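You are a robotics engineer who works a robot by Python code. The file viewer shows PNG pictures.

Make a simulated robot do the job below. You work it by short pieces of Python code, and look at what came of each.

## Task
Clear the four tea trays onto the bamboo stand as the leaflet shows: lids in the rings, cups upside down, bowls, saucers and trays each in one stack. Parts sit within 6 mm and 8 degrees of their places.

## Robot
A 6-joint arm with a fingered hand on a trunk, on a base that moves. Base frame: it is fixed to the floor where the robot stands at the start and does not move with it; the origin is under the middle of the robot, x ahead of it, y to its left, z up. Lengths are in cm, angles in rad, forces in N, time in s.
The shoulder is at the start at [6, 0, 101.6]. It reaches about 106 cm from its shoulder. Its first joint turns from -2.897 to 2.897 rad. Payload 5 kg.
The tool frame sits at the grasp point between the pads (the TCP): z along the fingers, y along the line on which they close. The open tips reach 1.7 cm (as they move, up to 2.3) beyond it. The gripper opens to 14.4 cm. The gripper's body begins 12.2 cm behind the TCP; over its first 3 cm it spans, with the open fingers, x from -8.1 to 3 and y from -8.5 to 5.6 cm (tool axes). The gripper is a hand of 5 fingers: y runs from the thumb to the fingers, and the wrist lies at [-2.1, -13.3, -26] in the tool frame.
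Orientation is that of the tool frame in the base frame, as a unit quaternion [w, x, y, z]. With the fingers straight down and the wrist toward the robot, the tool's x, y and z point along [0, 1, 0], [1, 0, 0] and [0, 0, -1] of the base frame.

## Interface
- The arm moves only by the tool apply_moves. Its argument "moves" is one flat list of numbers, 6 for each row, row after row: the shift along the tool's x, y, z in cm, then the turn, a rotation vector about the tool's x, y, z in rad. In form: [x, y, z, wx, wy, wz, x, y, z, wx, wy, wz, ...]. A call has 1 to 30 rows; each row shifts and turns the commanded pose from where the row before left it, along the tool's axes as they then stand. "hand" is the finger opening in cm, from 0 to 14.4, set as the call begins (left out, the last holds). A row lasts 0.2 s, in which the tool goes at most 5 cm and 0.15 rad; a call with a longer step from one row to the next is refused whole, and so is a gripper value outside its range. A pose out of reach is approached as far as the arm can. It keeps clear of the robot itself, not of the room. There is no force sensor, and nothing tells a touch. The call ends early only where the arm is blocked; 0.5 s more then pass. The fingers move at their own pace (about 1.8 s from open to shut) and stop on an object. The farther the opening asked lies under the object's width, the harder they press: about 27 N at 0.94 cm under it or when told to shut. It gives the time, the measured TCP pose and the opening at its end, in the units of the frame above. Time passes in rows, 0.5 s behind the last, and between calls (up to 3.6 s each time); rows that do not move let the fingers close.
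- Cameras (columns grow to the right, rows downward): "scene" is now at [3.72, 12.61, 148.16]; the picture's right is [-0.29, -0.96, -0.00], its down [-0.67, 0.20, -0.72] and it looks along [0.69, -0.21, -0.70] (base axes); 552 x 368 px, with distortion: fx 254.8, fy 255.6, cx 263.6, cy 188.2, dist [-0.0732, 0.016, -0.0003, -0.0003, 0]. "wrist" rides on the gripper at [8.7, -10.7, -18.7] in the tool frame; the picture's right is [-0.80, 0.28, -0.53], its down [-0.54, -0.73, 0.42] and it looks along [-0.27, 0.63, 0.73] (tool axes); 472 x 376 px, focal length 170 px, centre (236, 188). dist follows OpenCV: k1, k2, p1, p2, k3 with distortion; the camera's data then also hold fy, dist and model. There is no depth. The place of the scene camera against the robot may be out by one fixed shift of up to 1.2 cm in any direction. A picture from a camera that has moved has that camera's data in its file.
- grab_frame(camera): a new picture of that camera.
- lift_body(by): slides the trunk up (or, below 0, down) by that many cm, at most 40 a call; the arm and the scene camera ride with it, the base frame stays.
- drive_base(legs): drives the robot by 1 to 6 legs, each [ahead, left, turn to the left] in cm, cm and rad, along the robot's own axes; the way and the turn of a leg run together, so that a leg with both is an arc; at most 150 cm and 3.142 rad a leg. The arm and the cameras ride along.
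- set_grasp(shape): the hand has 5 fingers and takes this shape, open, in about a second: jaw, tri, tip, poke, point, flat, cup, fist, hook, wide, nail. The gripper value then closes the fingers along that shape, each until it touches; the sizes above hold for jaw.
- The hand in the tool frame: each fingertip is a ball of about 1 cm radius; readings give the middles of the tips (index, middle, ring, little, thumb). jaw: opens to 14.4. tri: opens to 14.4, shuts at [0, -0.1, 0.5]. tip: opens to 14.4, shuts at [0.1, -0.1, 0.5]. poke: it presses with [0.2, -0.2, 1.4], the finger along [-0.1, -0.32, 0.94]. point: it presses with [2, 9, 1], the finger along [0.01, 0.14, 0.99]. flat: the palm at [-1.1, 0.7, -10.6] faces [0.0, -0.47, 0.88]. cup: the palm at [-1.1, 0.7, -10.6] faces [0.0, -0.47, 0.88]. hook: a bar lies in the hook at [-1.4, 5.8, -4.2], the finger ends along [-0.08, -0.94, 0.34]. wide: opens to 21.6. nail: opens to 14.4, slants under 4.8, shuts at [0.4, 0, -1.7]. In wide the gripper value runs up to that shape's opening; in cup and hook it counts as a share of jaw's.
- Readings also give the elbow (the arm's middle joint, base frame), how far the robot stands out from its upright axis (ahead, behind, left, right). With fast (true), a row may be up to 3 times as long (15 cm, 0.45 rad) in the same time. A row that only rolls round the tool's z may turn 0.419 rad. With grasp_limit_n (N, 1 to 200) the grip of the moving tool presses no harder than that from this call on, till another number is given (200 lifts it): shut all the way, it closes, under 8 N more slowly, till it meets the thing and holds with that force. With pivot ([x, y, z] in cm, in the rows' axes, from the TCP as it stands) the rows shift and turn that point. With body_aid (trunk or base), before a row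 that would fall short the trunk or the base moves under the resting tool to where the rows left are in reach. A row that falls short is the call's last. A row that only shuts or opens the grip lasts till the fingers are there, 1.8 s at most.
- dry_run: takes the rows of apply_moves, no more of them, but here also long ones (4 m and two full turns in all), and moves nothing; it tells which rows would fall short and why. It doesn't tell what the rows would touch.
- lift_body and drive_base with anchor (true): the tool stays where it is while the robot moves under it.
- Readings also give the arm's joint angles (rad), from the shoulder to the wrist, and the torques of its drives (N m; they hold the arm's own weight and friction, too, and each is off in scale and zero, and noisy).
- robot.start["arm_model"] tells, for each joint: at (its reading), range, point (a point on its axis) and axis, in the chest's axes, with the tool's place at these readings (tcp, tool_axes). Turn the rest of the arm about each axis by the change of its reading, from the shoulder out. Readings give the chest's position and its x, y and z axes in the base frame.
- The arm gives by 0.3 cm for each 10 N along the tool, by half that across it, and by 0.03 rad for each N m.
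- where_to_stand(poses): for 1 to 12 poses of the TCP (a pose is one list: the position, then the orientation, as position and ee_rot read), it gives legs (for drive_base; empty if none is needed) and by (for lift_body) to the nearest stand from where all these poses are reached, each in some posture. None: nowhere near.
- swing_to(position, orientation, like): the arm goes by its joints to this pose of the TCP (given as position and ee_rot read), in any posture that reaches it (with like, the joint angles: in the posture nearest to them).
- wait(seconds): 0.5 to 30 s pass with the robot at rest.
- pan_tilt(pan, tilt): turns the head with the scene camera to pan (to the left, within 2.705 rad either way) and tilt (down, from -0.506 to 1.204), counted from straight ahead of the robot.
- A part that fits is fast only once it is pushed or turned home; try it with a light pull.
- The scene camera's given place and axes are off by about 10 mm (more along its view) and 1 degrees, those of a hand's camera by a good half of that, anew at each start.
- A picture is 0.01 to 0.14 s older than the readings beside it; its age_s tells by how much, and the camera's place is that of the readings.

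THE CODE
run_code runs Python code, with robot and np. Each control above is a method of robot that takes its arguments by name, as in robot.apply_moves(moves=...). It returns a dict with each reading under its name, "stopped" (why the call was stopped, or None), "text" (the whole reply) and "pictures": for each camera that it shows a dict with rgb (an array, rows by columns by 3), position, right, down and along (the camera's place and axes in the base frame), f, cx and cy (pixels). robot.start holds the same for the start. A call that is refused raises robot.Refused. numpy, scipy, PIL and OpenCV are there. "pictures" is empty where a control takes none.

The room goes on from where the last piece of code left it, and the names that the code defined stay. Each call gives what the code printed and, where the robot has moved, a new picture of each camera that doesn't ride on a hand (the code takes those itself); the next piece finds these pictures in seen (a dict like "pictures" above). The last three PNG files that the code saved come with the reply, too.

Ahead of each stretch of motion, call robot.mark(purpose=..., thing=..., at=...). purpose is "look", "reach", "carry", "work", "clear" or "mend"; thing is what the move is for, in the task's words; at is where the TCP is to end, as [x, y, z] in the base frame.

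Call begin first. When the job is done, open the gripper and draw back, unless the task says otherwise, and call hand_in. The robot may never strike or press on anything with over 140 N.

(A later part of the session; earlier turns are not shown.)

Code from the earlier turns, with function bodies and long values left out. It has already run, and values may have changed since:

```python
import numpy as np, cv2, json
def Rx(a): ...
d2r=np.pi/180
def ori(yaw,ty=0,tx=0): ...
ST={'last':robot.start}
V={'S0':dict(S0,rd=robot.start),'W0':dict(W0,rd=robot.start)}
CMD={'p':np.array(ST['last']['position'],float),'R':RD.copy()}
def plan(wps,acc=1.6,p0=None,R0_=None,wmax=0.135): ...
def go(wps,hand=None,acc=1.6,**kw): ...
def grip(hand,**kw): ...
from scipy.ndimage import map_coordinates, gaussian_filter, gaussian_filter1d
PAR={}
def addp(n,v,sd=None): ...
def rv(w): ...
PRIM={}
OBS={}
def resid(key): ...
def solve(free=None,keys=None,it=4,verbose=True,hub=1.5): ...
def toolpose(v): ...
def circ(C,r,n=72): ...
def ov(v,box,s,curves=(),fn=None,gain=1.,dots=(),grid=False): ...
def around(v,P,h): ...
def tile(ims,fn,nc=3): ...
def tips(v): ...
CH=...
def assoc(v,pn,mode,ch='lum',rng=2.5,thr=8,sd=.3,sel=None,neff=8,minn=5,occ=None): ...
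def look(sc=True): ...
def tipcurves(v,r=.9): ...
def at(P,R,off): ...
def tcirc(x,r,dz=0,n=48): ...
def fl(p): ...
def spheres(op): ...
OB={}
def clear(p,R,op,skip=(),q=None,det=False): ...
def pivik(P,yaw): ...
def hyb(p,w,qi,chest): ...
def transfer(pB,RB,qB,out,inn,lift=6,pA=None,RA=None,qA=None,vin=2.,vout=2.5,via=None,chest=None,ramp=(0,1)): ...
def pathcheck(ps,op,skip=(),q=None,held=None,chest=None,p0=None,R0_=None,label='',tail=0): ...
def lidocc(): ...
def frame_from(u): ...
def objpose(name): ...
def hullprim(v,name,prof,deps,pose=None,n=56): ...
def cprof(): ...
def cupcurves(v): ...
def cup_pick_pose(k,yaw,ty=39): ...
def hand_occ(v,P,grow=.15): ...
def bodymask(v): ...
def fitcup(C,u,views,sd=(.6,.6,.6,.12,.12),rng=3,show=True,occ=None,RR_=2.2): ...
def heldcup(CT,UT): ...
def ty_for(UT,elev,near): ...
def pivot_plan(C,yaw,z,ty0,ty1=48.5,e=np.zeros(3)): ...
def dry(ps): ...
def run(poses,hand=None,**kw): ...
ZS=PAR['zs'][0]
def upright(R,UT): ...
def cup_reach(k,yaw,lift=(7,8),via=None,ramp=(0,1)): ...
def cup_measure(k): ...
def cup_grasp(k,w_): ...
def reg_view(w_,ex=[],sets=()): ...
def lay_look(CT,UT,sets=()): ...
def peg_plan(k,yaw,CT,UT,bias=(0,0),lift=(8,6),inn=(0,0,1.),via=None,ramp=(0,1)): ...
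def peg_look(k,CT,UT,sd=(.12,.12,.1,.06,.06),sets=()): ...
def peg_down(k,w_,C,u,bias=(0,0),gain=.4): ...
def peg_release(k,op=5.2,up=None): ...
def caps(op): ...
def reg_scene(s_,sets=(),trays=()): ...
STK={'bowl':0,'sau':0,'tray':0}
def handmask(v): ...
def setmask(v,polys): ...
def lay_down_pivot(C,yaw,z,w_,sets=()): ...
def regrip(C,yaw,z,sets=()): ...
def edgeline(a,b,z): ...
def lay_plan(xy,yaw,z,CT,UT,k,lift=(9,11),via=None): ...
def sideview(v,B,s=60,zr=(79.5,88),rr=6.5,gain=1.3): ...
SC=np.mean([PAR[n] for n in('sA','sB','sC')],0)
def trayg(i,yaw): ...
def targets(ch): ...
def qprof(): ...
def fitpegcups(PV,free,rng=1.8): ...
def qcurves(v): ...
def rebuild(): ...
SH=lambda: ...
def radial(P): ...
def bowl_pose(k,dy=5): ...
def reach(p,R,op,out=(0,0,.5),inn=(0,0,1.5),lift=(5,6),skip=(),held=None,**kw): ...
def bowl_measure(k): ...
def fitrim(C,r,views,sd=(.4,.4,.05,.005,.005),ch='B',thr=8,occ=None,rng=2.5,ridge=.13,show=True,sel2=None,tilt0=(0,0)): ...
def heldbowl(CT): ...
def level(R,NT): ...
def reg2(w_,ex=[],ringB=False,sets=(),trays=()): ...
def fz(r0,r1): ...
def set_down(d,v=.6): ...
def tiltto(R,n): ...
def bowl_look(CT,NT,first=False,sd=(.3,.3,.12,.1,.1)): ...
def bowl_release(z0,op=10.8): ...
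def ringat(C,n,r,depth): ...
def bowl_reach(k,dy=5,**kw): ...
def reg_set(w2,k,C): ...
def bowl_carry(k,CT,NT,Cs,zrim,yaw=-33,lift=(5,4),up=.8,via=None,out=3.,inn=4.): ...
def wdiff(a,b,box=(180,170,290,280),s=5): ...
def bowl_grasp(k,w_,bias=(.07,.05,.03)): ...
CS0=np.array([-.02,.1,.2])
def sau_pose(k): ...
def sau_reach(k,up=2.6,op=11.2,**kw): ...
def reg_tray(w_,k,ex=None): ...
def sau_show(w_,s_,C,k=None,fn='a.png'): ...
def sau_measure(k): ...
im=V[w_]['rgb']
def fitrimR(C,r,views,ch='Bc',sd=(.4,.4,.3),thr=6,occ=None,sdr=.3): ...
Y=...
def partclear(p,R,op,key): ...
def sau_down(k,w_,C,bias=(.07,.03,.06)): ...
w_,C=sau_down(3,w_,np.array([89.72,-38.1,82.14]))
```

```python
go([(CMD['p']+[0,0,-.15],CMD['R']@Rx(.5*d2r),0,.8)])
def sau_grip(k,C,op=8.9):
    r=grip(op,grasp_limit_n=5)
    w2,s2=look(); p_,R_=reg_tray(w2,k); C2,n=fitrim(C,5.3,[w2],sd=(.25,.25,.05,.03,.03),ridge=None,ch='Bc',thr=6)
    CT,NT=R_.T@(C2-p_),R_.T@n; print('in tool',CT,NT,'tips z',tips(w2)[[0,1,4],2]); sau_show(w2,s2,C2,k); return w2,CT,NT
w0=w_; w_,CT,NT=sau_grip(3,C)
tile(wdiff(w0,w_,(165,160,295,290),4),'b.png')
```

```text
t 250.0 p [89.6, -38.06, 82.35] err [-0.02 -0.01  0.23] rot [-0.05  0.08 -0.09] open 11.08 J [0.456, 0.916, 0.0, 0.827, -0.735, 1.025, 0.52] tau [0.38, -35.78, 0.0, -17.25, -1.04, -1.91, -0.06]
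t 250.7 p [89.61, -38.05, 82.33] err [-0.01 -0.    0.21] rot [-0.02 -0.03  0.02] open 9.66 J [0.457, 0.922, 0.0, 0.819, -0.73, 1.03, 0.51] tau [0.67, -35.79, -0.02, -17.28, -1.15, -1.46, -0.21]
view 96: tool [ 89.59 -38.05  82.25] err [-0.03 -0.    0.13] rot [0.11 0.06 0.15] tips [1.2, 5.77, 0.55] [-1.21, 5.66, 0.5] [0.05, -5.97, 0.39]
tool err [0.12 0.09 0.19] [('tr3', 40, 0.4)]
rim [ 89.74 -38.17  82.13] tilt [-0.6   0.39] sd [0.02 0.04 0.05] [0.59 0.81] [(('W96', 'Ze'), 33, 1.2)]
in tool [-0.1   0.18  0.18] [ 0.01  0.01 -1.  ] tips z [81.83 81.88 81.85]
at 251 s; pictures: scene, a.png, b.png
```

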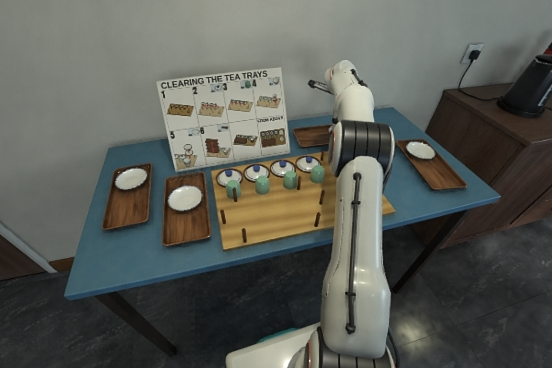

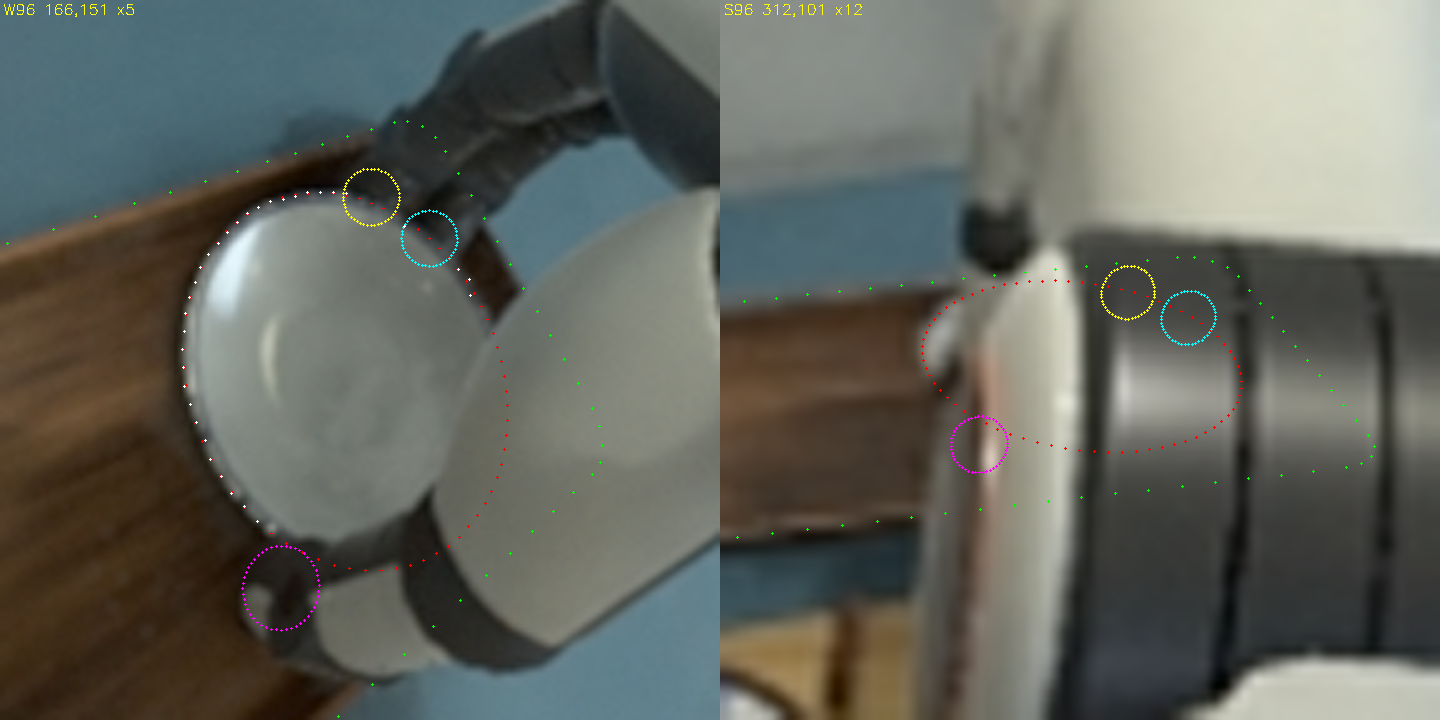

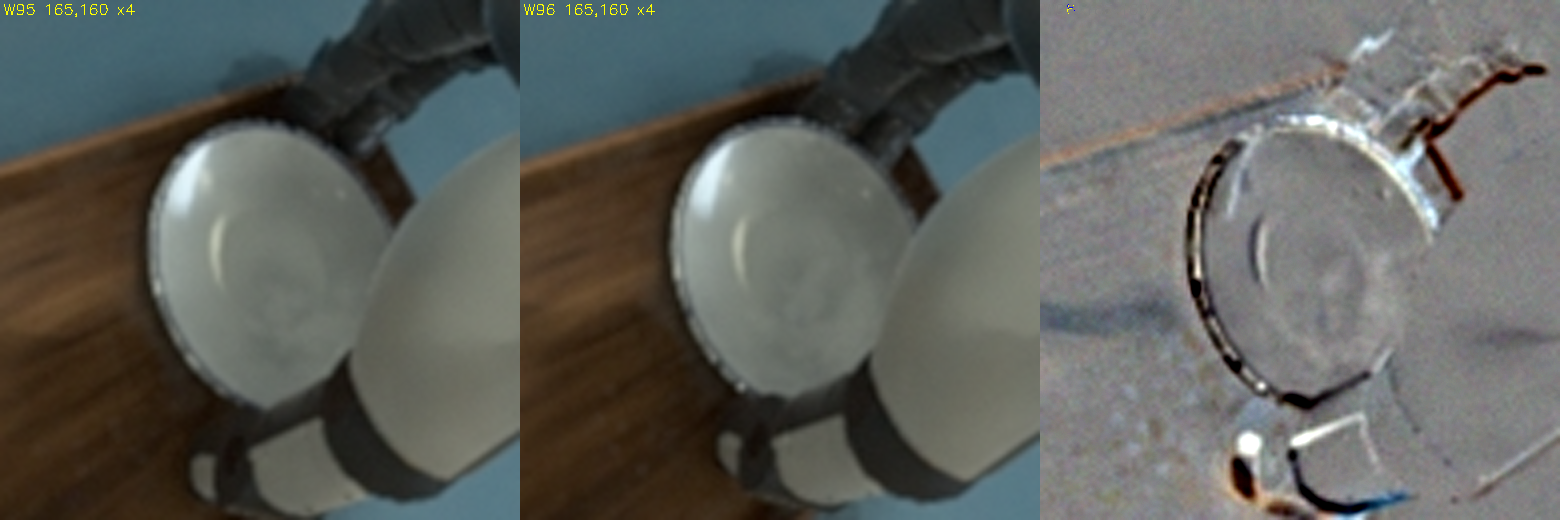

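```python
robot.mark(purpose='carry',thing='saucer of tray 3 between the three pins',at=fl([*SC,83.1]))
go([(CMD['p']+[0,0,2.2],None,0,1.2)])
w0=w_; w_,s_=look(); p_,R_=reg_tray(w_,3,ex=[(*PAR['B3'],5.6,83,84.5)])
C,n=fitrim(p_+R_@CT,5.3,[w_],sd=(.25,.25,.1,.05,.05),ridge=None,ch='Bc',thr=6); print('in tool',R_.T@(C-p_),R_.T@n)
sau_show(w_,s_,C,3); tile(wdiff(w0,w_,(165,160,295,290),4),'b.png')
```

```text
t 251.8 p [89.86, -38.15, 84.37] err [ 0.24 -0.1   0.05] rot [0.09 0.   0.13] open 9.11 J [0.456, 0.916, 0.0, 0.775, -0.733, 1.082, 0.471] tau [0.25, -37.89, -0.05, -18.86, -1.3, -1.88, -0.12]
view 97: tool [ 89.72 -37.88  84.31] err [ 0.1   0.17 -0.01] rot [0.01 0.03 0.22] tips [1.26, 5.73, 0.49] [-1.21, 5.47, 0.53] [0.03, -5.64, 0.4]
tool err [0.21 0.15 0.05] [('tr3', 42, 0.5)]
rim [ 89.89 -38.32  84.2 ] tilt [-3.06  2.59] sd [0.02 0.08 0.1 ] [1.55 1.29] [(('W97', 'Ze'), 28, 0.7)]
in tool [-0.17  0.39  0.18] [ 0.07 -0.01 -1.  ]
at 252 s; pictures: scene, a.png, b.png
```

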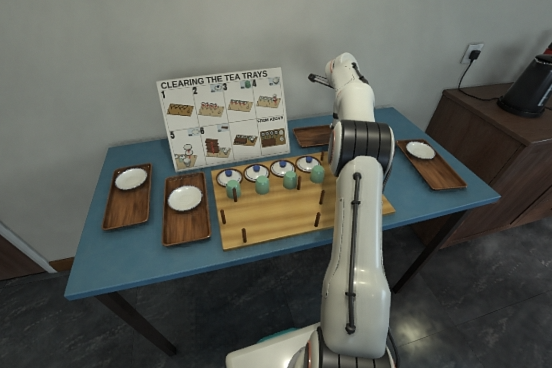

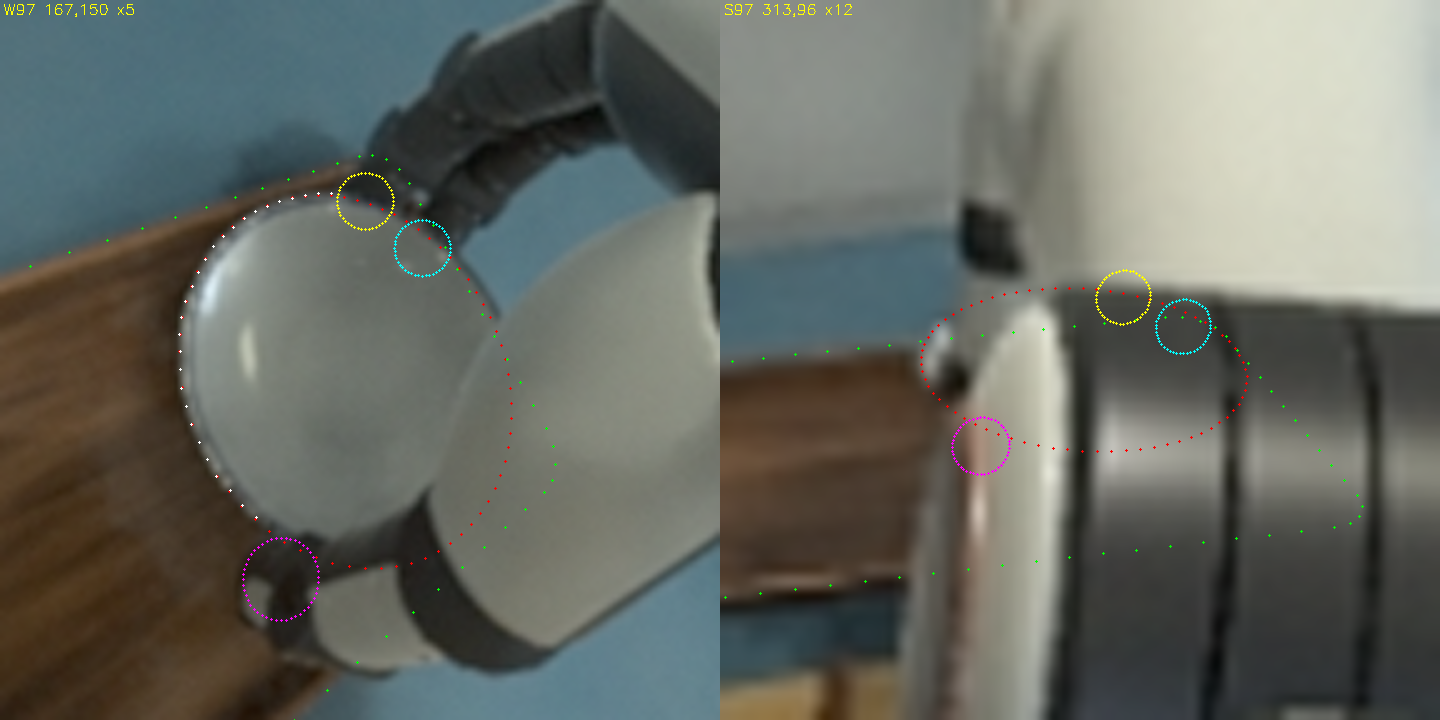

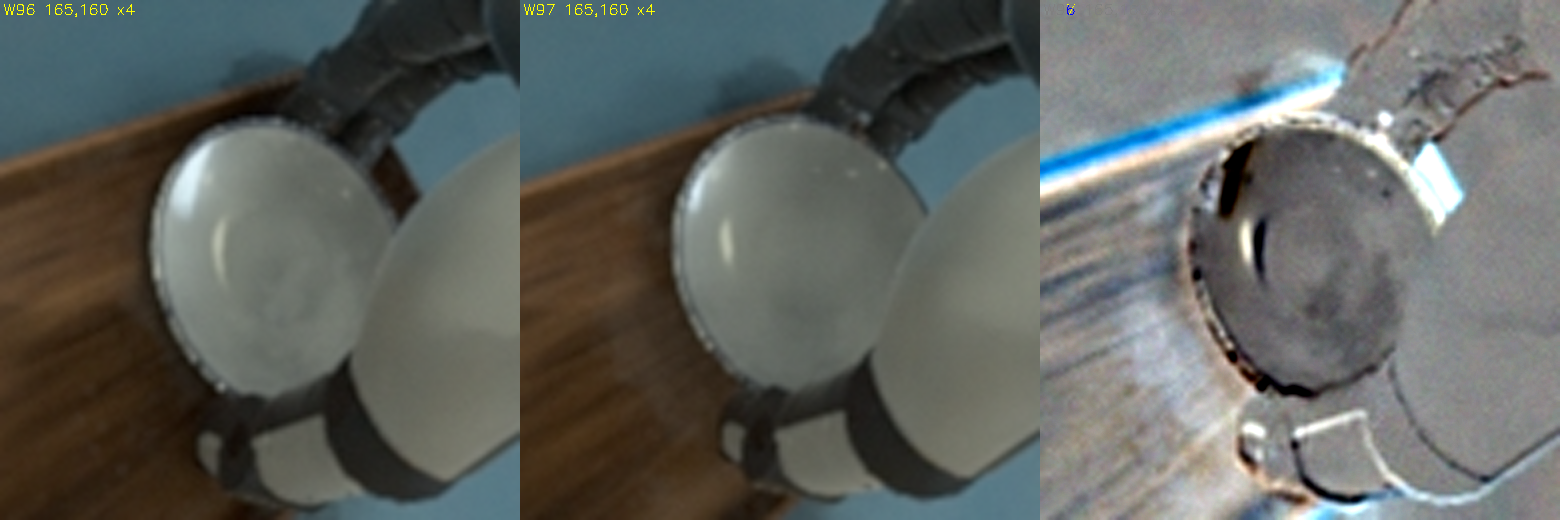

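```python
def fitsau(v,C,n=(0,0,1),sd=(.4,.4,.3,.2,.2),r=5.33,rb=5.07,show=True,occ=None,thr=6,ch='Bc',blue=True):
    addp('Z',[*C,-n[1],n[0]],sd)
    PRIM['Ze']=(['Z'],lambda c:tcirc(PAR['Z'],r,0,96),'loop'); PRIM['Zr']=(['Z'],lambda c:tcirc(PAR['Z'],rb,0.06,96),'loop')
    vs=[v] if isinstance(v,str) else v
    for it in range(4):
        keys=[]
        for v in vs:
            if v[0]=='W': V[v]['mask']=bodymask(v)
            sel=lambda c,P:~hand_occ(v,P,.0)
            if assoc(v,'Ze','down',ch if v[0]=='W' else 'B',2.5 if it==0 else 1.5,thr=thr,neff=24,occ=occ,sel=sel)>=5: keys.append((v,'Ze'))
            if blue and v[0]=='W' and it>0 and assoc(v,'Zr','ridge','R',1.5,thr=3,neff=24,occ=occ,sel=sel)>=5: keys.append((v,'Zr'))
            V[v].pop('mask',None)
        SD=solve(free=['Z'],keys=keys,it=2,verbose=False)
    if show: print('rim',PAR['Z'][:3],'tilt',PAR['Z'][3:]/d2r,'sd',SD['Z'][:3],SD['Z'][3:]/d2r,[(k,len(OBS[k]['idx']),round(float(np.mean(resid(k))),1),round(float(np.sqrt(np.mean(resid(k)**2))),1)) for k in keys])
    ST['dots']={v:np.concatenate([OBS[k]['m'] for k in keys if k[0]==v]+[np.zeros((0,2))]) for v in vs}
    for k in [k for k in OBS if k[1][0]=='Z']: del OBS[k]
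    return PAR['Z'][:3].copy(),rv(np.array([*PAR['Z'][3:],0]))[:,2]
ims=[]
for v,C0 in (('W94',[89.72,-38.1,82.14]),('W95',[89.72,-38.1,82.14]),('W96',[89.72,-38.1,82.14]),('W97',C)):
    C_,n_=fitsau(v,C0); p_,R_=toolpose(v); print('   in tool',R_.T@(C_-p_),R_.T@n_)
    ims.append(ov(v,around(v,C_,46),8,[PRIM['Ze'][1](0)]+tipcurves(v),gain=1.5,dots=ST['dots'][v]))
tile(ims,'a.png',2)
```

```text
rim [ 89.73 -38.1   82.2 ] tilt [1.65 1.03] sd [0.02 0.11 0.18] [0.77 0.73] [(('W94', 'Ze'), 65, 0.0, 1.1)]
   in tool [-0.03  0.18  2.79] [ 0.    0.06 -1.  ]
rim [ 89.75 -38.26  81.97] tilt [ 1.1  -1.13] sd [0.03 0.14 0.22] [0.79 0.87] [(('W95', 'Ze'), 56, -0.1, 1.0)]
   in tool [-0.07  0.16  0.53] [-0.03  0.04 -1.  ]
rim [ 89.71 -38.16  82.14] tilt [0.1 0.4] sd [0.03 0.14 0.23] [0.92 0.96] [(('W96', 'Ze'), 48, 0.1, 1.2)]
   in tool [-0.12  0.16  0.17] [ 0.01  0.02 -1.  ]
rim [ 89.87 -38.42  84.12] tilt [-3.81  3.33] sd [0.03 0.16 0.26] [1.25 1.58] [(('W97', 'Ze'), 40, 0.0, 0.7)]
   in tool [-0.23  0.46  0.25] [ 0.08 -0.01 -1.  ]
at 252 s; pictures: a.png
```

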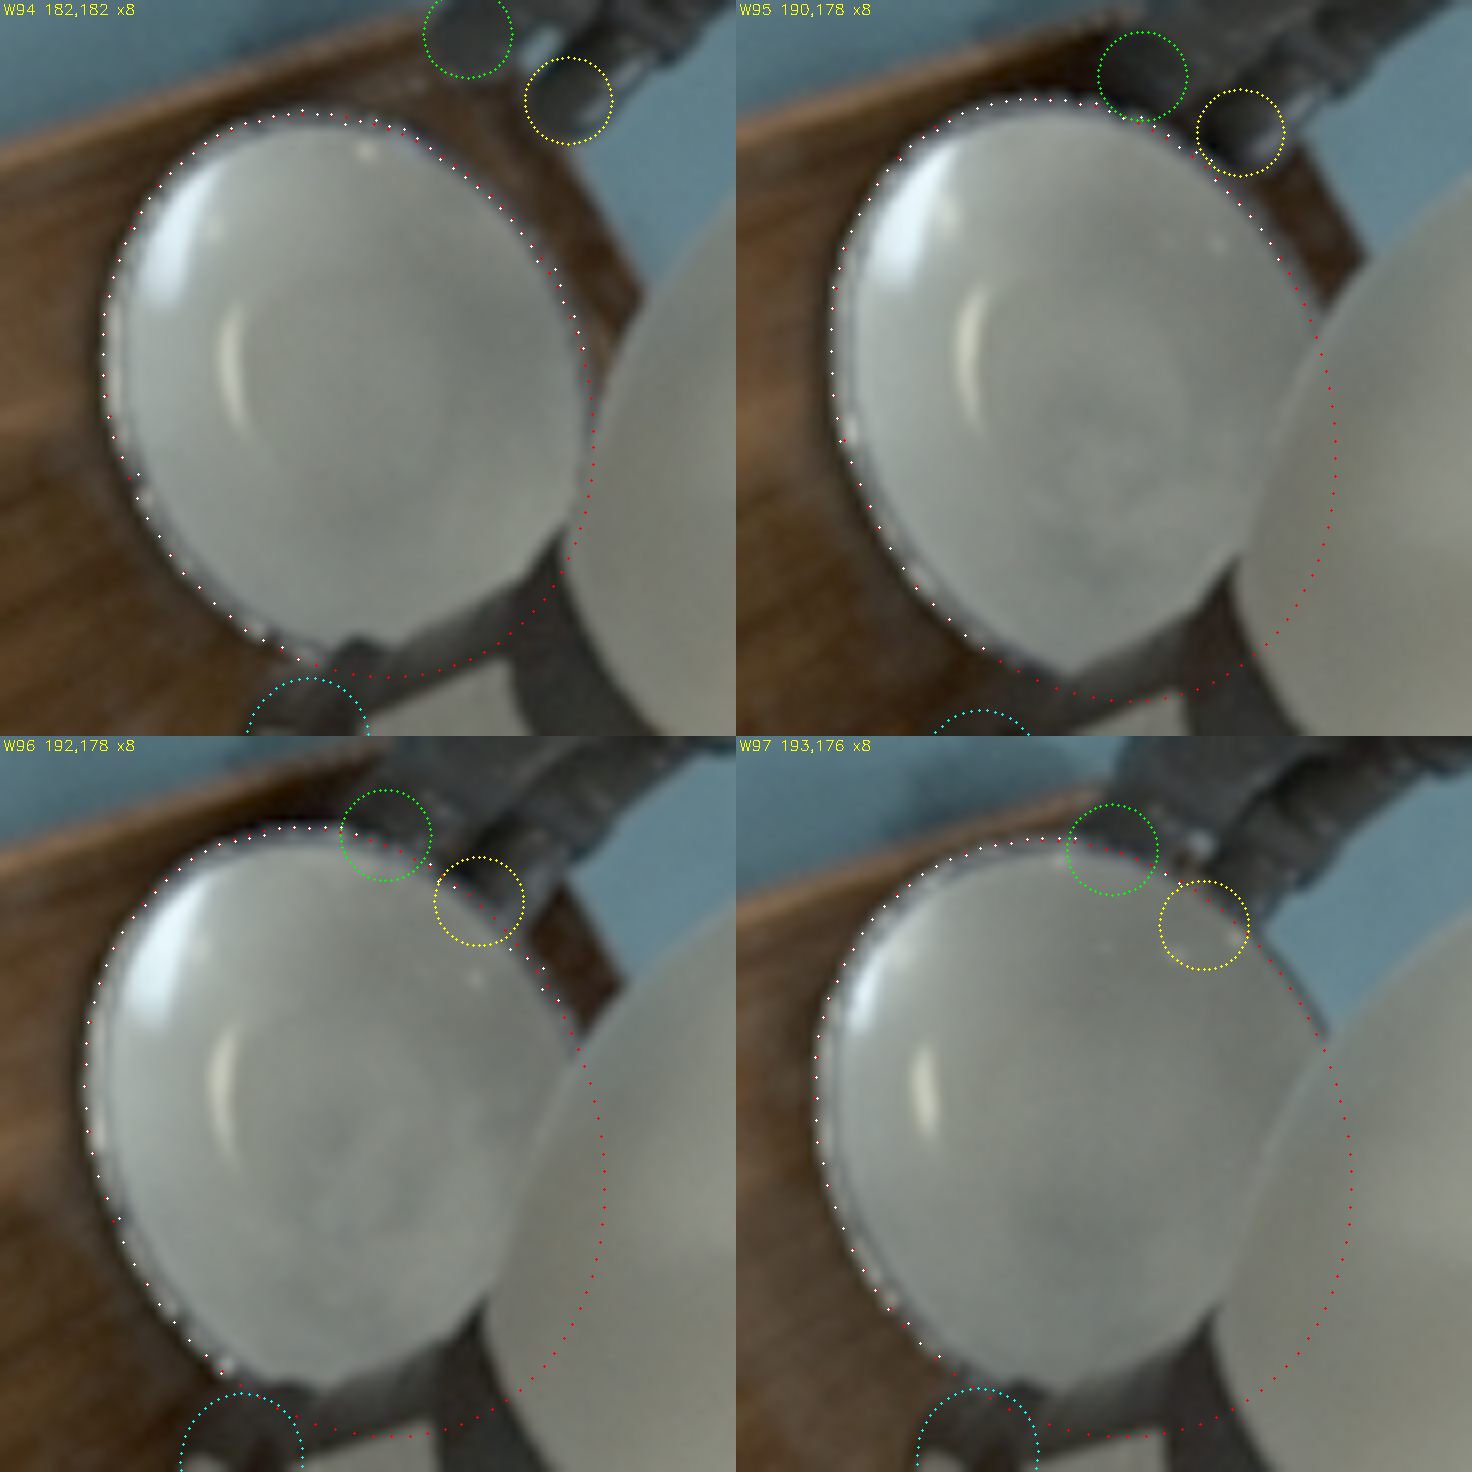

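```python
w0=w_; w_,s_=look(); print(V[w_]['rd']['opening'],V[w_]['rd']['time'])
p_,R_=reg_tray(w_,3,ex=[(*PAR['B3'],5.6,83,84.5)])
tile(wdiff(w0,w_,(180,165,295,280),5),'b.png')
CH['neut']=lambda a:100*(1-np.clip((np.abs(a[...,2]-a[...,0]*1.03))/(a.mean(-1)*.45+6),0,1))
for v,C0 in (('W94',[89.72,-38.1,82.14]),('W96',[89.72,-38.1,82.14]),('W97',C),(w_,C)):
    C_,n_=fitsau(v,C0,ch='neut',thr=8,r=5.38,blue=False); p_,R_=toolpose(v); print('   in tool',R_.T@(C_-p_),R_.T@n_)
ov(v,around(v,C_,46),10,[PRIM['Ze'][1](0)]+tipcurves(v),'a.png',gain=1.5,dots=ST['dots'][v])
```

```text
view 98: tool [ 89.72 -37.88  84.31] err [ 0.1   0.17 -0.01] rot [0.01 0.03 0.22] tips [1.26, 5.73, 0.49] [-1.21, 5.47, 0.53] [0.03, -5.64, 0.4]
9.11 251.8
tool err [0.21 0.15 0.05] [('tr3', 42, 0.5)]
rim [ 89.78 -38.23  82.11] tilt [-1.02 -0.9 ] sd [0.02 0.1  0.17] [0.78 0.76] [(('W94', 'Ze'), 66, 0.0, 0.7)]
   in tool [-0.05  0.31  2.88] [-0.  0. -1.]
rim [ 89.79 -38.29  82.04] tilt [-2.24 -2.96] sd [0.03 0.13 0.21] [0.92 1.04] [(('W96', 'Ze'), 47, -0.0, 0.8)]
   in tool [-0.11  0.3   0.28] [-0.02 -0.05 -1.  ]
rim [ 89.89 -38.49  84.07] tilt [-4.52  2.55] sd [0.03 0.15 0.23] [1.06 1.12] [(('W97', 'Ze'), 44, -0.0, 0.7)]
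   in tool [-0.25  0.53  0.3 ] [ 0.08 -0.03 -1.  ]
rim [ 89.9  -38.51  84.03] tilt [-4.7   2.53] sd [0.03 0.15 0.23] [1.08 1.13] [(('W98', 'Ze'), 44, 0.0, 0.7)]
   in tool [-0.25  0.56  0.34] [ 0.08 -0.03 -1.  ]
at 252 s; pictures: b.png, a.png
```

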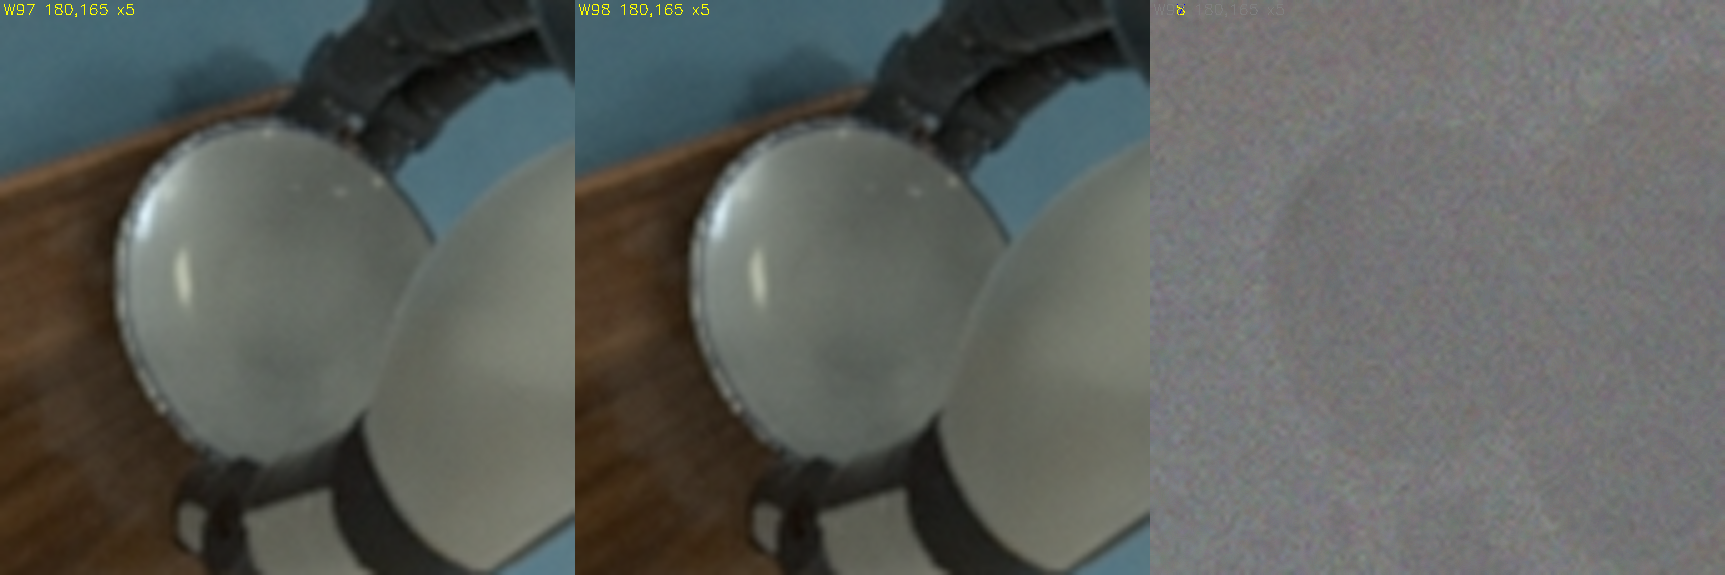

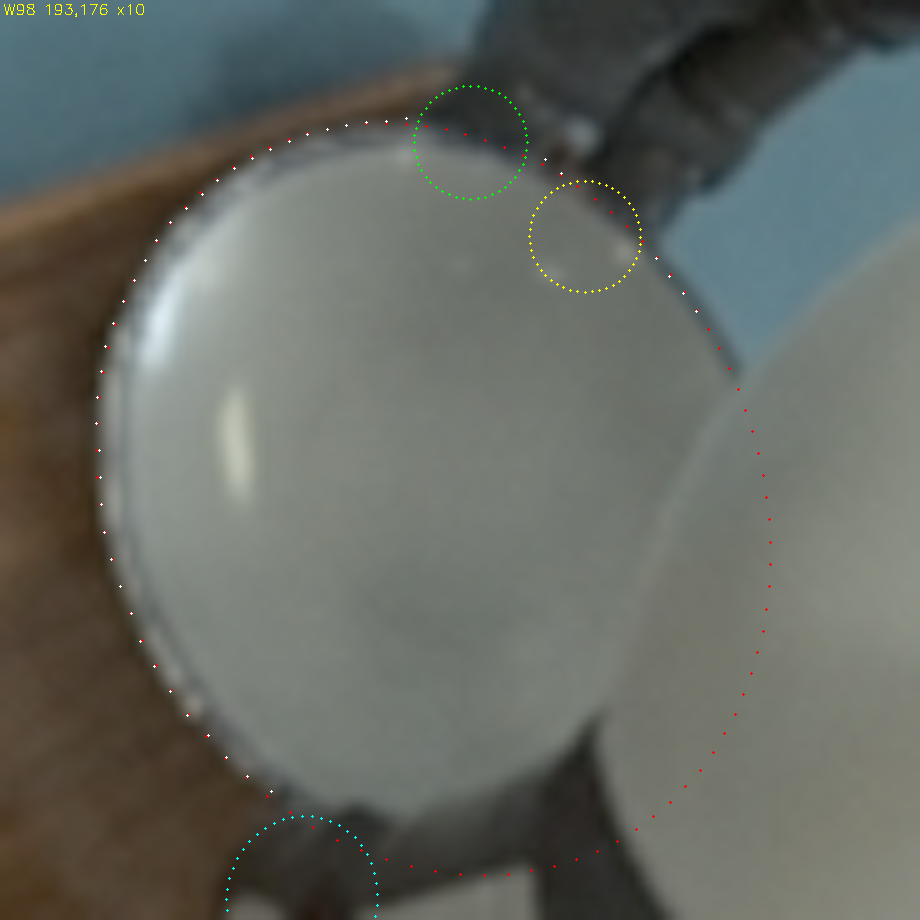

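```python
def heldsau(CT,NT):
    Rl=tiltto(np.eye(3),-NT)
    S=[]
    for a in np.arange(0,6.28,.2): S+=[[*(CT+Rl@[5.1*np.cos(a),5.1*np.sin(a),.15]),.25]]
    for a in np.arange(0,6.28,.52): S+=[[*(CT+Rl@[3.6*np.cos(a),3.6*np.sin(a),.55]),.5],[*(CT+Rl@[1.8*np.cos(a),1.8*np.sin(a),1.1]),.45]]
    return np.array(S)
def sau_carry(k,CT,NT,zseat,zh=86.2,yaw=-29,lift=(4,3),via=None,out=1.,inn=2.):
    OB.pop(f'sau{k}',None); R=level(ori(yaw,0,-1),NT); p=at([*SC,zseat],R,CT)
    print('end clear',clear(p,R,9.3,det=True),clear(p,R,11.,det=True))
    robot.mark(purpose='carry',thing=f'saucer of tray {k} between the three pins',at=fl(p))
    ps=reach(p+[0,0,zh-zseat]-[.07,.05,.03],R,9.3,out=(0,0,out),inn=(0,0,inn),lift=lift,held=heldsau(CT,NT),skip=[f'tray{k}'],via=via)
    H=heldsau(CT,NT)
    print([(round(float(np.linalg.norm(pp[:2]-p[:2])),1),round(pp[2],1),min((round(float((f(H[:,:3]@RR.T+pp)-H[:,3]).min()),1),n) for n,f in OB.items())) for pp,RR in ps])
    return ps,p
CT=np.array([-.13,.33,.08]); NT=np.array([.085,-.005,-1]); NT/=np.linalg.norm(NT)
P3=np.array([PAR[n] for n in('sA','sB','sC')]); A_=np.c_[2*P3,np.ones(3)]; sol=np.linalg.solve(A_,(P3**2).sum(1)); print('pin circle',sol[:2],np.sqrt(sol[2]+sol[:2]@sol[:2]),'mean',P3.mean(0),SC)
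ps,pT=sau_carry(3,CT,NT,82.95)
```

```text
pin circle [ 72.94 -27.39] 5.932319015618667 mean [ 72.96 -27.4 ] [ 72.96 -27.4 ]
end clear [(0.04, 'stand', 'middletip'), (0.72, 'stackB', 'thumb'), (0.88, 'sB', 'middletip')] [(0.03, 'stand', 'middletip'), (0.54, 'stackB', 'thumb'), (1.21, 'sB', 'middletip')]
 rows 9 ik 0.0 dq [0.03 0.14 0.2  0.15 0.09 0.16] J4max 1.77 J6 0.58 1.1 J7 -0.4 0.47 
    clear [(0.77, 'stackB', 'thumbtip', 7), (3.15, 'table', 'thumbtip', 0), (4.31, 'sB', 'thumbtip', 3), (5.82, 'stand', 'thumbtip', 2)] held (2.77, 'stackB', 6)
[(20.1, np.float64(85.3), (2.8, 'tray3')), (18.9, np.float64(87.0), (4.4, 'tray3')), (15.6, np.float64(88.3), (5.0, 'tray3')), (11.5, np.float64(89.2), (4.1, 'sB')), (7.4, np.float64(89.7), (3.1, 'sB')), (3.2, np.float64(89.6), (3.0, 'sB')), (0.3, np.float64(88.9), (2.8, 'stackB')), (0.1, np.float64(87.1), (1.4, 'sB')), (0.1, np.float64(86.3), (0.7, 'sA'))]
at 252 s; pictures: none, as the robot has not moved
```

```python
def sau_look(CT,NT,sd=(.3,.3,.2,.08,.08),scene=True):
    w_,s_=look(); p_,R_=toolpose(w_); Cp=p_+R_@CT
    ex=[(*Cp[:2],5.7,Cp[2]-.3,Cp[2]),(*Cp[:2],4.,Cp[2]-1.5,Cp[2]-.5),(60.15,-26.9,5.2,85,90.3),(*PAR['rB'],3.6,81.5,85)]+([(*SC,5.6,82.6,83+.85*STK['sau'])] if STK.get('sau') else [])
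    p_,R_=reg2(w_,ex); Cp=p_+R_@CT; n=R_@NT; print('pred',Cp,n,'open',V[w_]['rd']['opening']); setmask(s_,[])
    occ=[(*PAR[m],.6,ZS,ZS+3.9) for m in('sA','sB','sC')]+[(60.15,-26.9,5.1,86,90.3)]
    C,n=fitsau([w_,s_] if scene else [w_],Cp,n,sd=sd,ch='B',thr=6,r=5.28,blue=False,occ=occ)
    print('in tool',R_.T@(C-p_),R_.T@n,'rim - place',C[:2]-SC)
    pins=[np.array([[*PAR[m],z] for z in np.linspace(ZS,ZS+3.8,8)]) for m in('sA','sB','sC')]
    tile([ov(w_,around(w_,C-[0,0,1],72),5,[PRIM['Ze'][1](0),np.concatenate(pins)],gain=1.2,dots=ST['dots'][w_]),ov(s_,around(s_,C,30),12,[PRIM['Ze'][1](0),np.concatenate(pins)],gain=1.2,dots=ST['dots'].get(s_,[]))],'a.png')
    return w_,C,n
print(STK); STK['sau']=0
w0=w_; run(ps); w_,C,n=sau_look(CT,NT); tile(wdiff(w0,w_,(180,165,295,280),5),'b.png')
```

```text
{'bowl': 4, 'sau': 0, 'tray': 0}
t 254.0 p [72.66, -27.06, 86.35] err [0.   0.12 0.09] rot [ 0.34 -0.04  0.19] open 9.0 J [0.599, 0.25, 0.0, 1.766, 0.112, 0.588, -0.403] tau [0.23, -24.91, -0.1, -18.33, 0.47, -1.66, -0.03]
view 99: tool [ 72.64 -27.01  86.27] err [-0.02  0.17  0.01] rot [0.29 0.04 0.14] tips [1.14, 5.83, 0.56] [-1.23, 5.21, 0.56] [0.14, -5.74, 0.38]
registered [ 72.63 -26.96  86.26] err [-0.03  0.22 -0.  ] [('eBR', 0.4), ('Q3', 2.5), ('r3o', 2.5), ('Q4', 2.6), ('r4o', 1.2)]
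pred [ 72.86 -27.22  86.17] [ 0.   -0.01  1.  ] open 9.0
rim [ 72.8  -27.27  86.32] tilt [-0.23  0.46] sd [0.04 0.03 0.08] [0.54 0.72] [(('W99', 'Ze'), 40, 0.0, 1.1), (('S99', 'Ze'), 44, 0.5, 1.1)]
in tool [-0.18  0.3  -0.08] [ 0.1 -0.  -1. ] rim - place [-0.16  0.12]
at 254 s; pictures: scene, a.png, b.png
```

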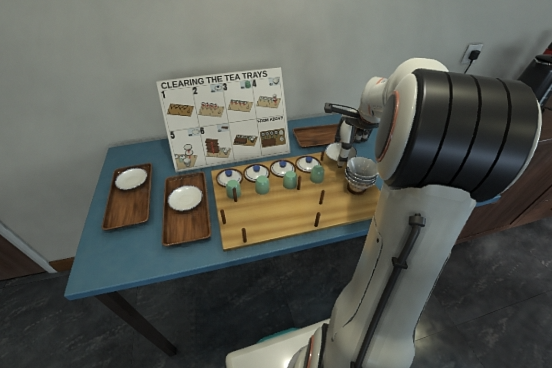

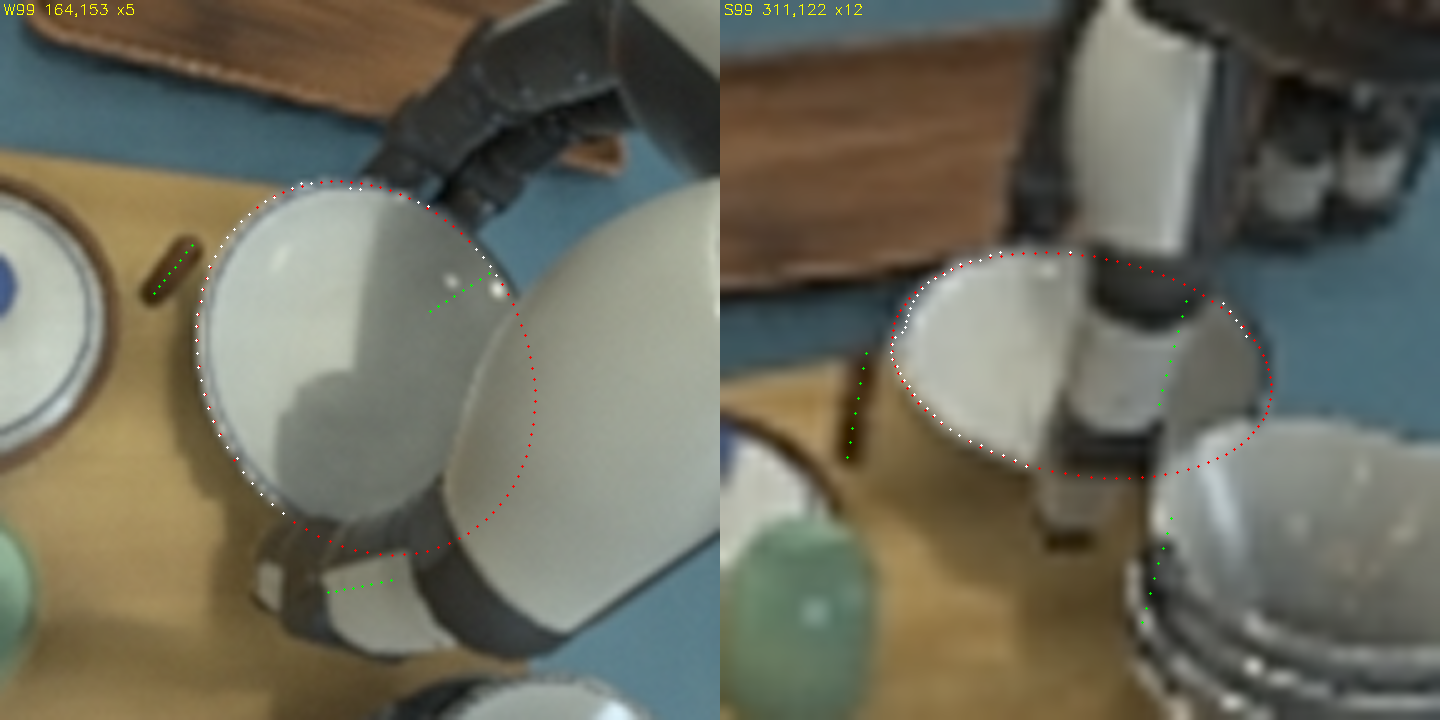

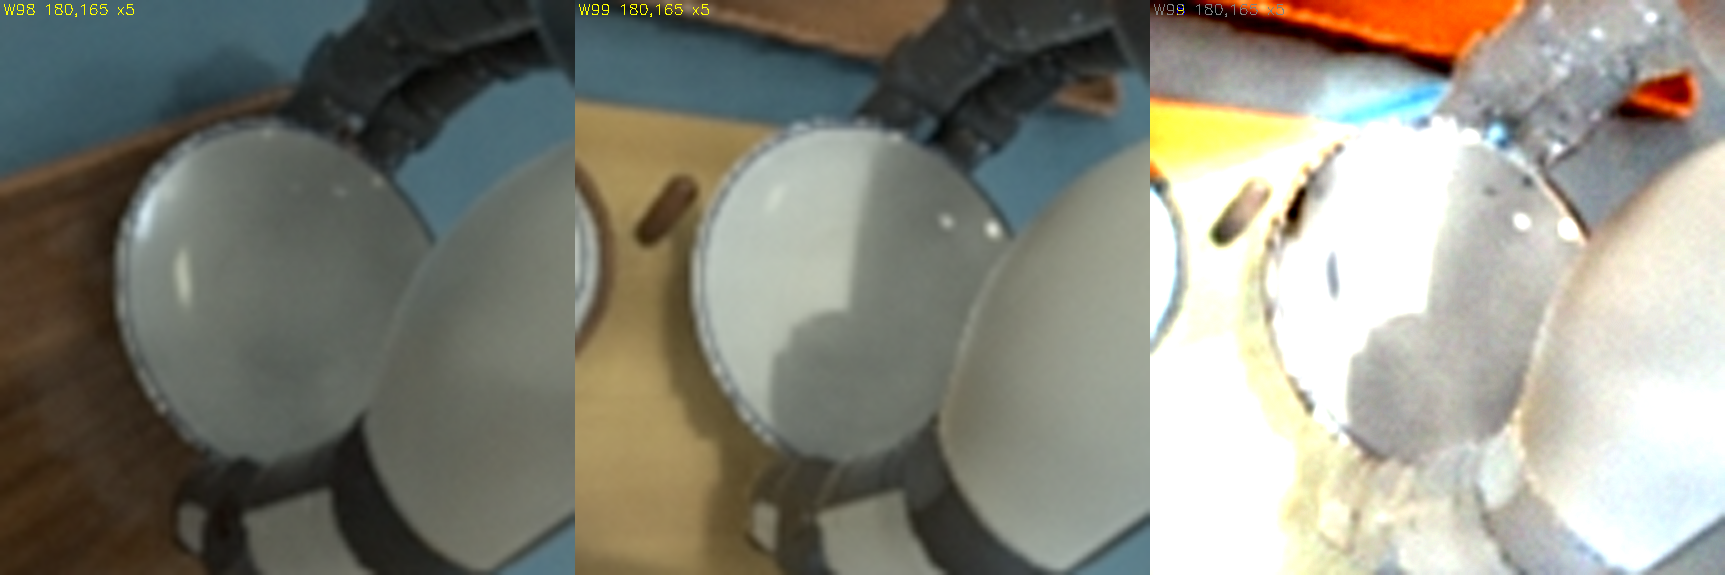

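```python
CT=np.array([-.17,.31,-.05]); NT=np.array([.095,0,-1]); NT/=np.linalg.norm(NT)
go([(CMD['p']+[.1,0,-.6],None,.4,1.),(CMD['p']+[.1,0,-1.7],None,0,.8)])
w0=w_; w_,C,n=sau_look(CT,NT); tile(wdiff(w0,w_,(180,165,295,280),5),'b.png')
```

```text
t 255.1 p [72.84, -27.1, 84.53] err [ 0.08  0.08 -0.03] rot [ 0.34 -0.04  0.19] open 9.0 J [0.597, 0.274, 0.0, 1.778, 0.14, 0.548, -0.41] tau [0.34, -25.63, -0.01, -17.73, 0.68, -1.86, -0.14]
view 100: tool [ 72.82 -27.01  84.52] err [ 0.06  0.17 -0.05] rot [0.33 0.15 0.09] tips [1.14, 5.83, 0.56] [-1.16, 5.36, 0.62] [-0.01, -5.69, 0.44]
registered [ 72.81 -27.03  84.55] err [ 0.05  0.15 -0.02] [('eBR', 0.9), ('Q3', 2.4), ('r3o', 2.4), ('Q4', 1.8), ('r4o', 1.2)]
pred [ 73.   -27.34  84.58] [0.01 0.   1.  ] open 9.0
rim [ 72.95 -27.35  84.73] tilt [-0.4   0.34] sd [0.04 0.04 0.09] [0.74 0.83] [(('W100', 'Ze'), 37, -0.3, 0.8), (('S100', 'Ze'), 39, 1.1, 1.6)]
in tool [-0.2   0.27 -0.21] [ 0.1  -0.01 -1.  ] rim - place [-0.01  0.04]
at 255 s; pictures: scene, a.png, b.png
```

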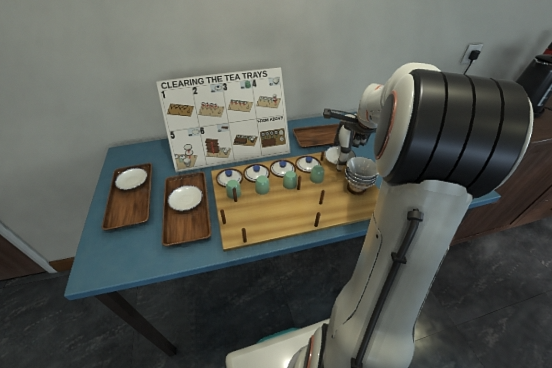

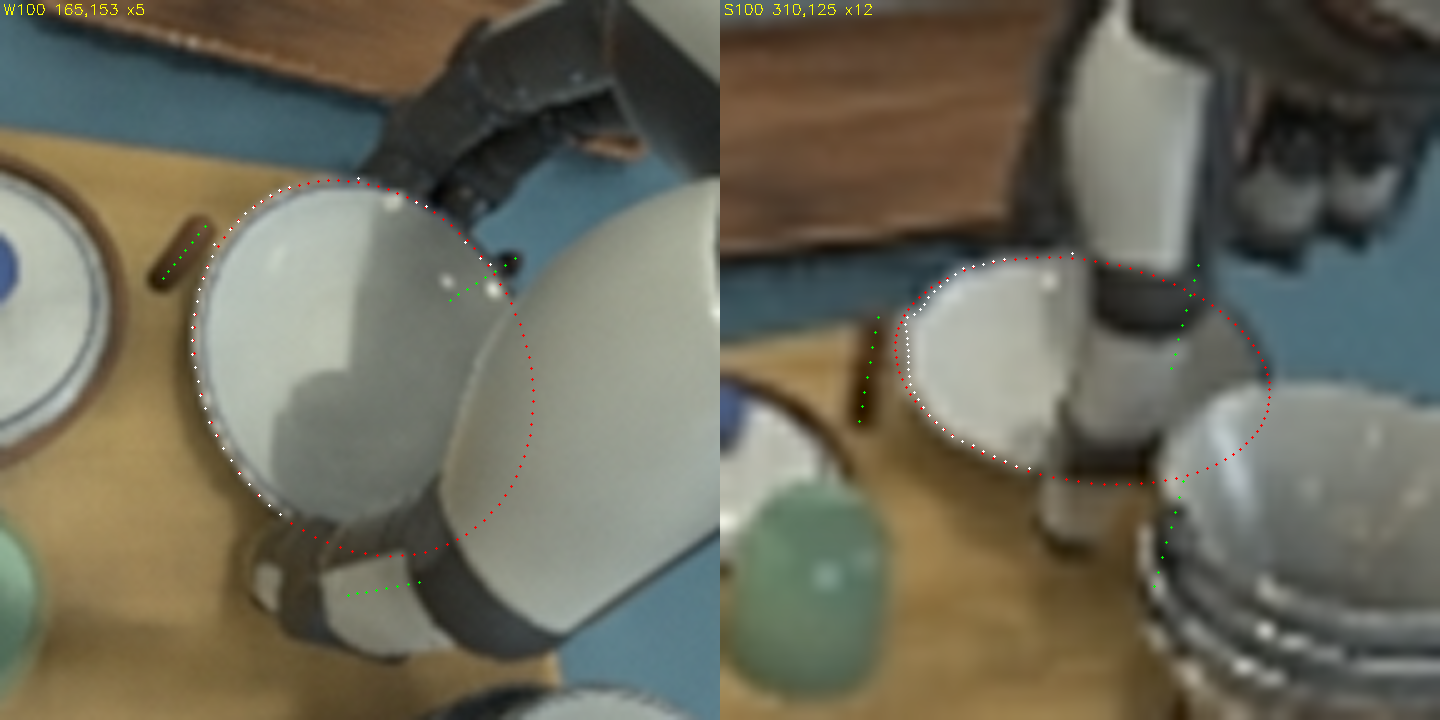

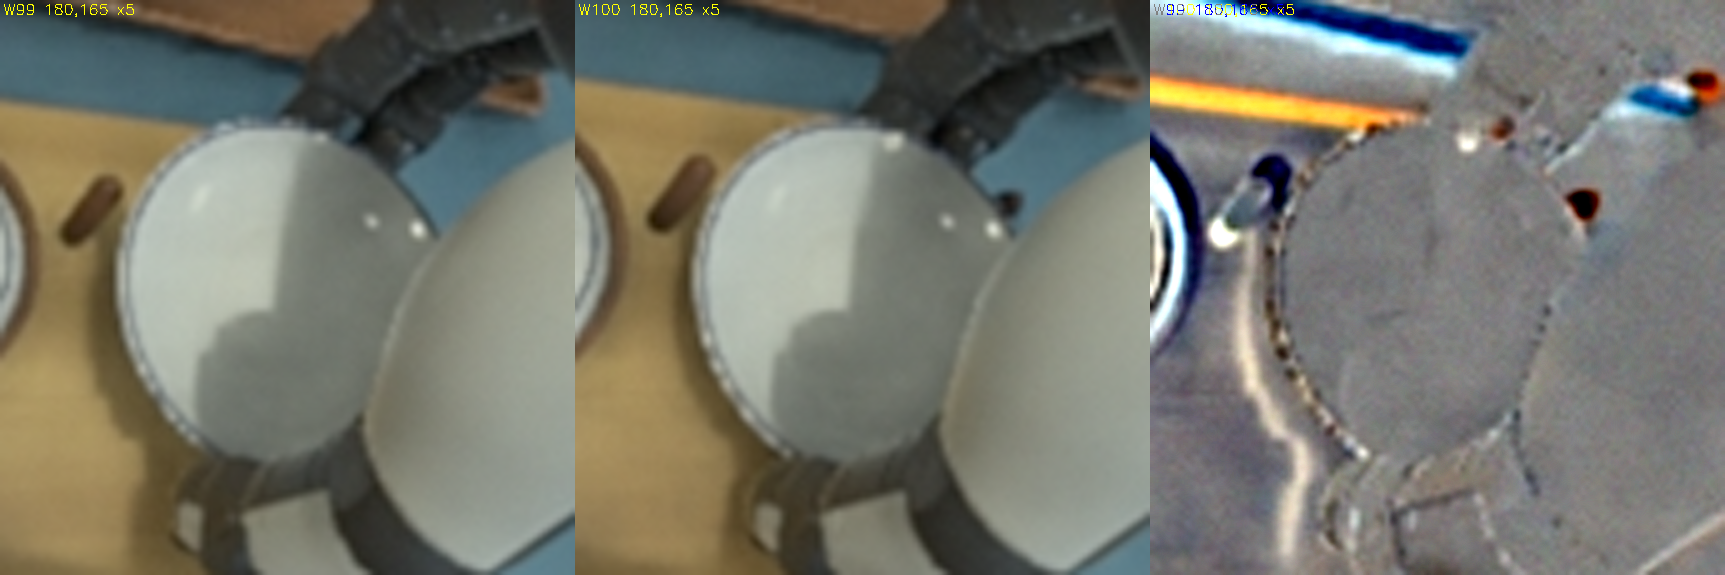

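```python
go([(CMD['p']+[-.02,0,-1.55],None,0,.8)])
w0=w_; w_,C,n=sau_look(CT,NT); tile(wdiff(w0,w_,(180,165,295,280),5),'b.png')
ps=plan([(CMD['p']+[0,0,1.],None,.5,2.),(CMD['p']+[.3,0,4.5],ori(-32,0,-1),0,2.5)]); pathcheck(ps,10.9)
```

```text
t 256.0 p [72.98, -27.21, 83.3] err [ 0.24 -0.03  0.29] rot [ 0.24 -0.1   0.08] open 8.98 J [0.597, 0.29, 0.0, 1.792, 0.171, 0.51, -0.426] tau [1.31, -24.26, -0.17, -15.72, 0.31, -1.59, -0.14]
view 101: tool [ 72.91 -27.14  83.2 ] err [0.17 0.04 0.19] rot [ 0.19 -0.1   0.23] tips [1.14, 5.83, 0.56] [-1.07, 5.25, 0.54] [-0.01, -5.69, 0.44]
registered [ 72.96 -27.11  83.2 ] err [0.22 0.07 0.19] [('eBR', 1.0), ('Q3', 3.2), ('r3o', 2.5), ('Q4', 1.8), ('r4o', 1.5)]
pred [ 73.14 -27.41  83.23] [0.01 0.   1.  ] open 8.98
rim [ 73.07 -27.42  83.38] tilt [-1.14  0.41] sd [0.05 0.04 0.09] [0.67 0.83] [(('W101', 'Ze'), 36, -0.2, 0.9), (('S101', 'Ze'), 40, 0.8, 1.3)]
in tool [-0.2   0.25 -0.2 ] [ 0.11 -0.01 -0.99] rim - place [ 0.11 -0.02]
 rows 4 ik 0.0 dq [0.03 0.02 0.01 0.15 0.02 0.14] J4max 1.79 J6 0.51 0.56 J7 -0.43 -0.11 
    clear [(0.37, 'stand', 'middletip', 0), (0.54, 'stackB', 'thumb', 0)] held
at 256 s; pictures: scene, a.png, b.png
```

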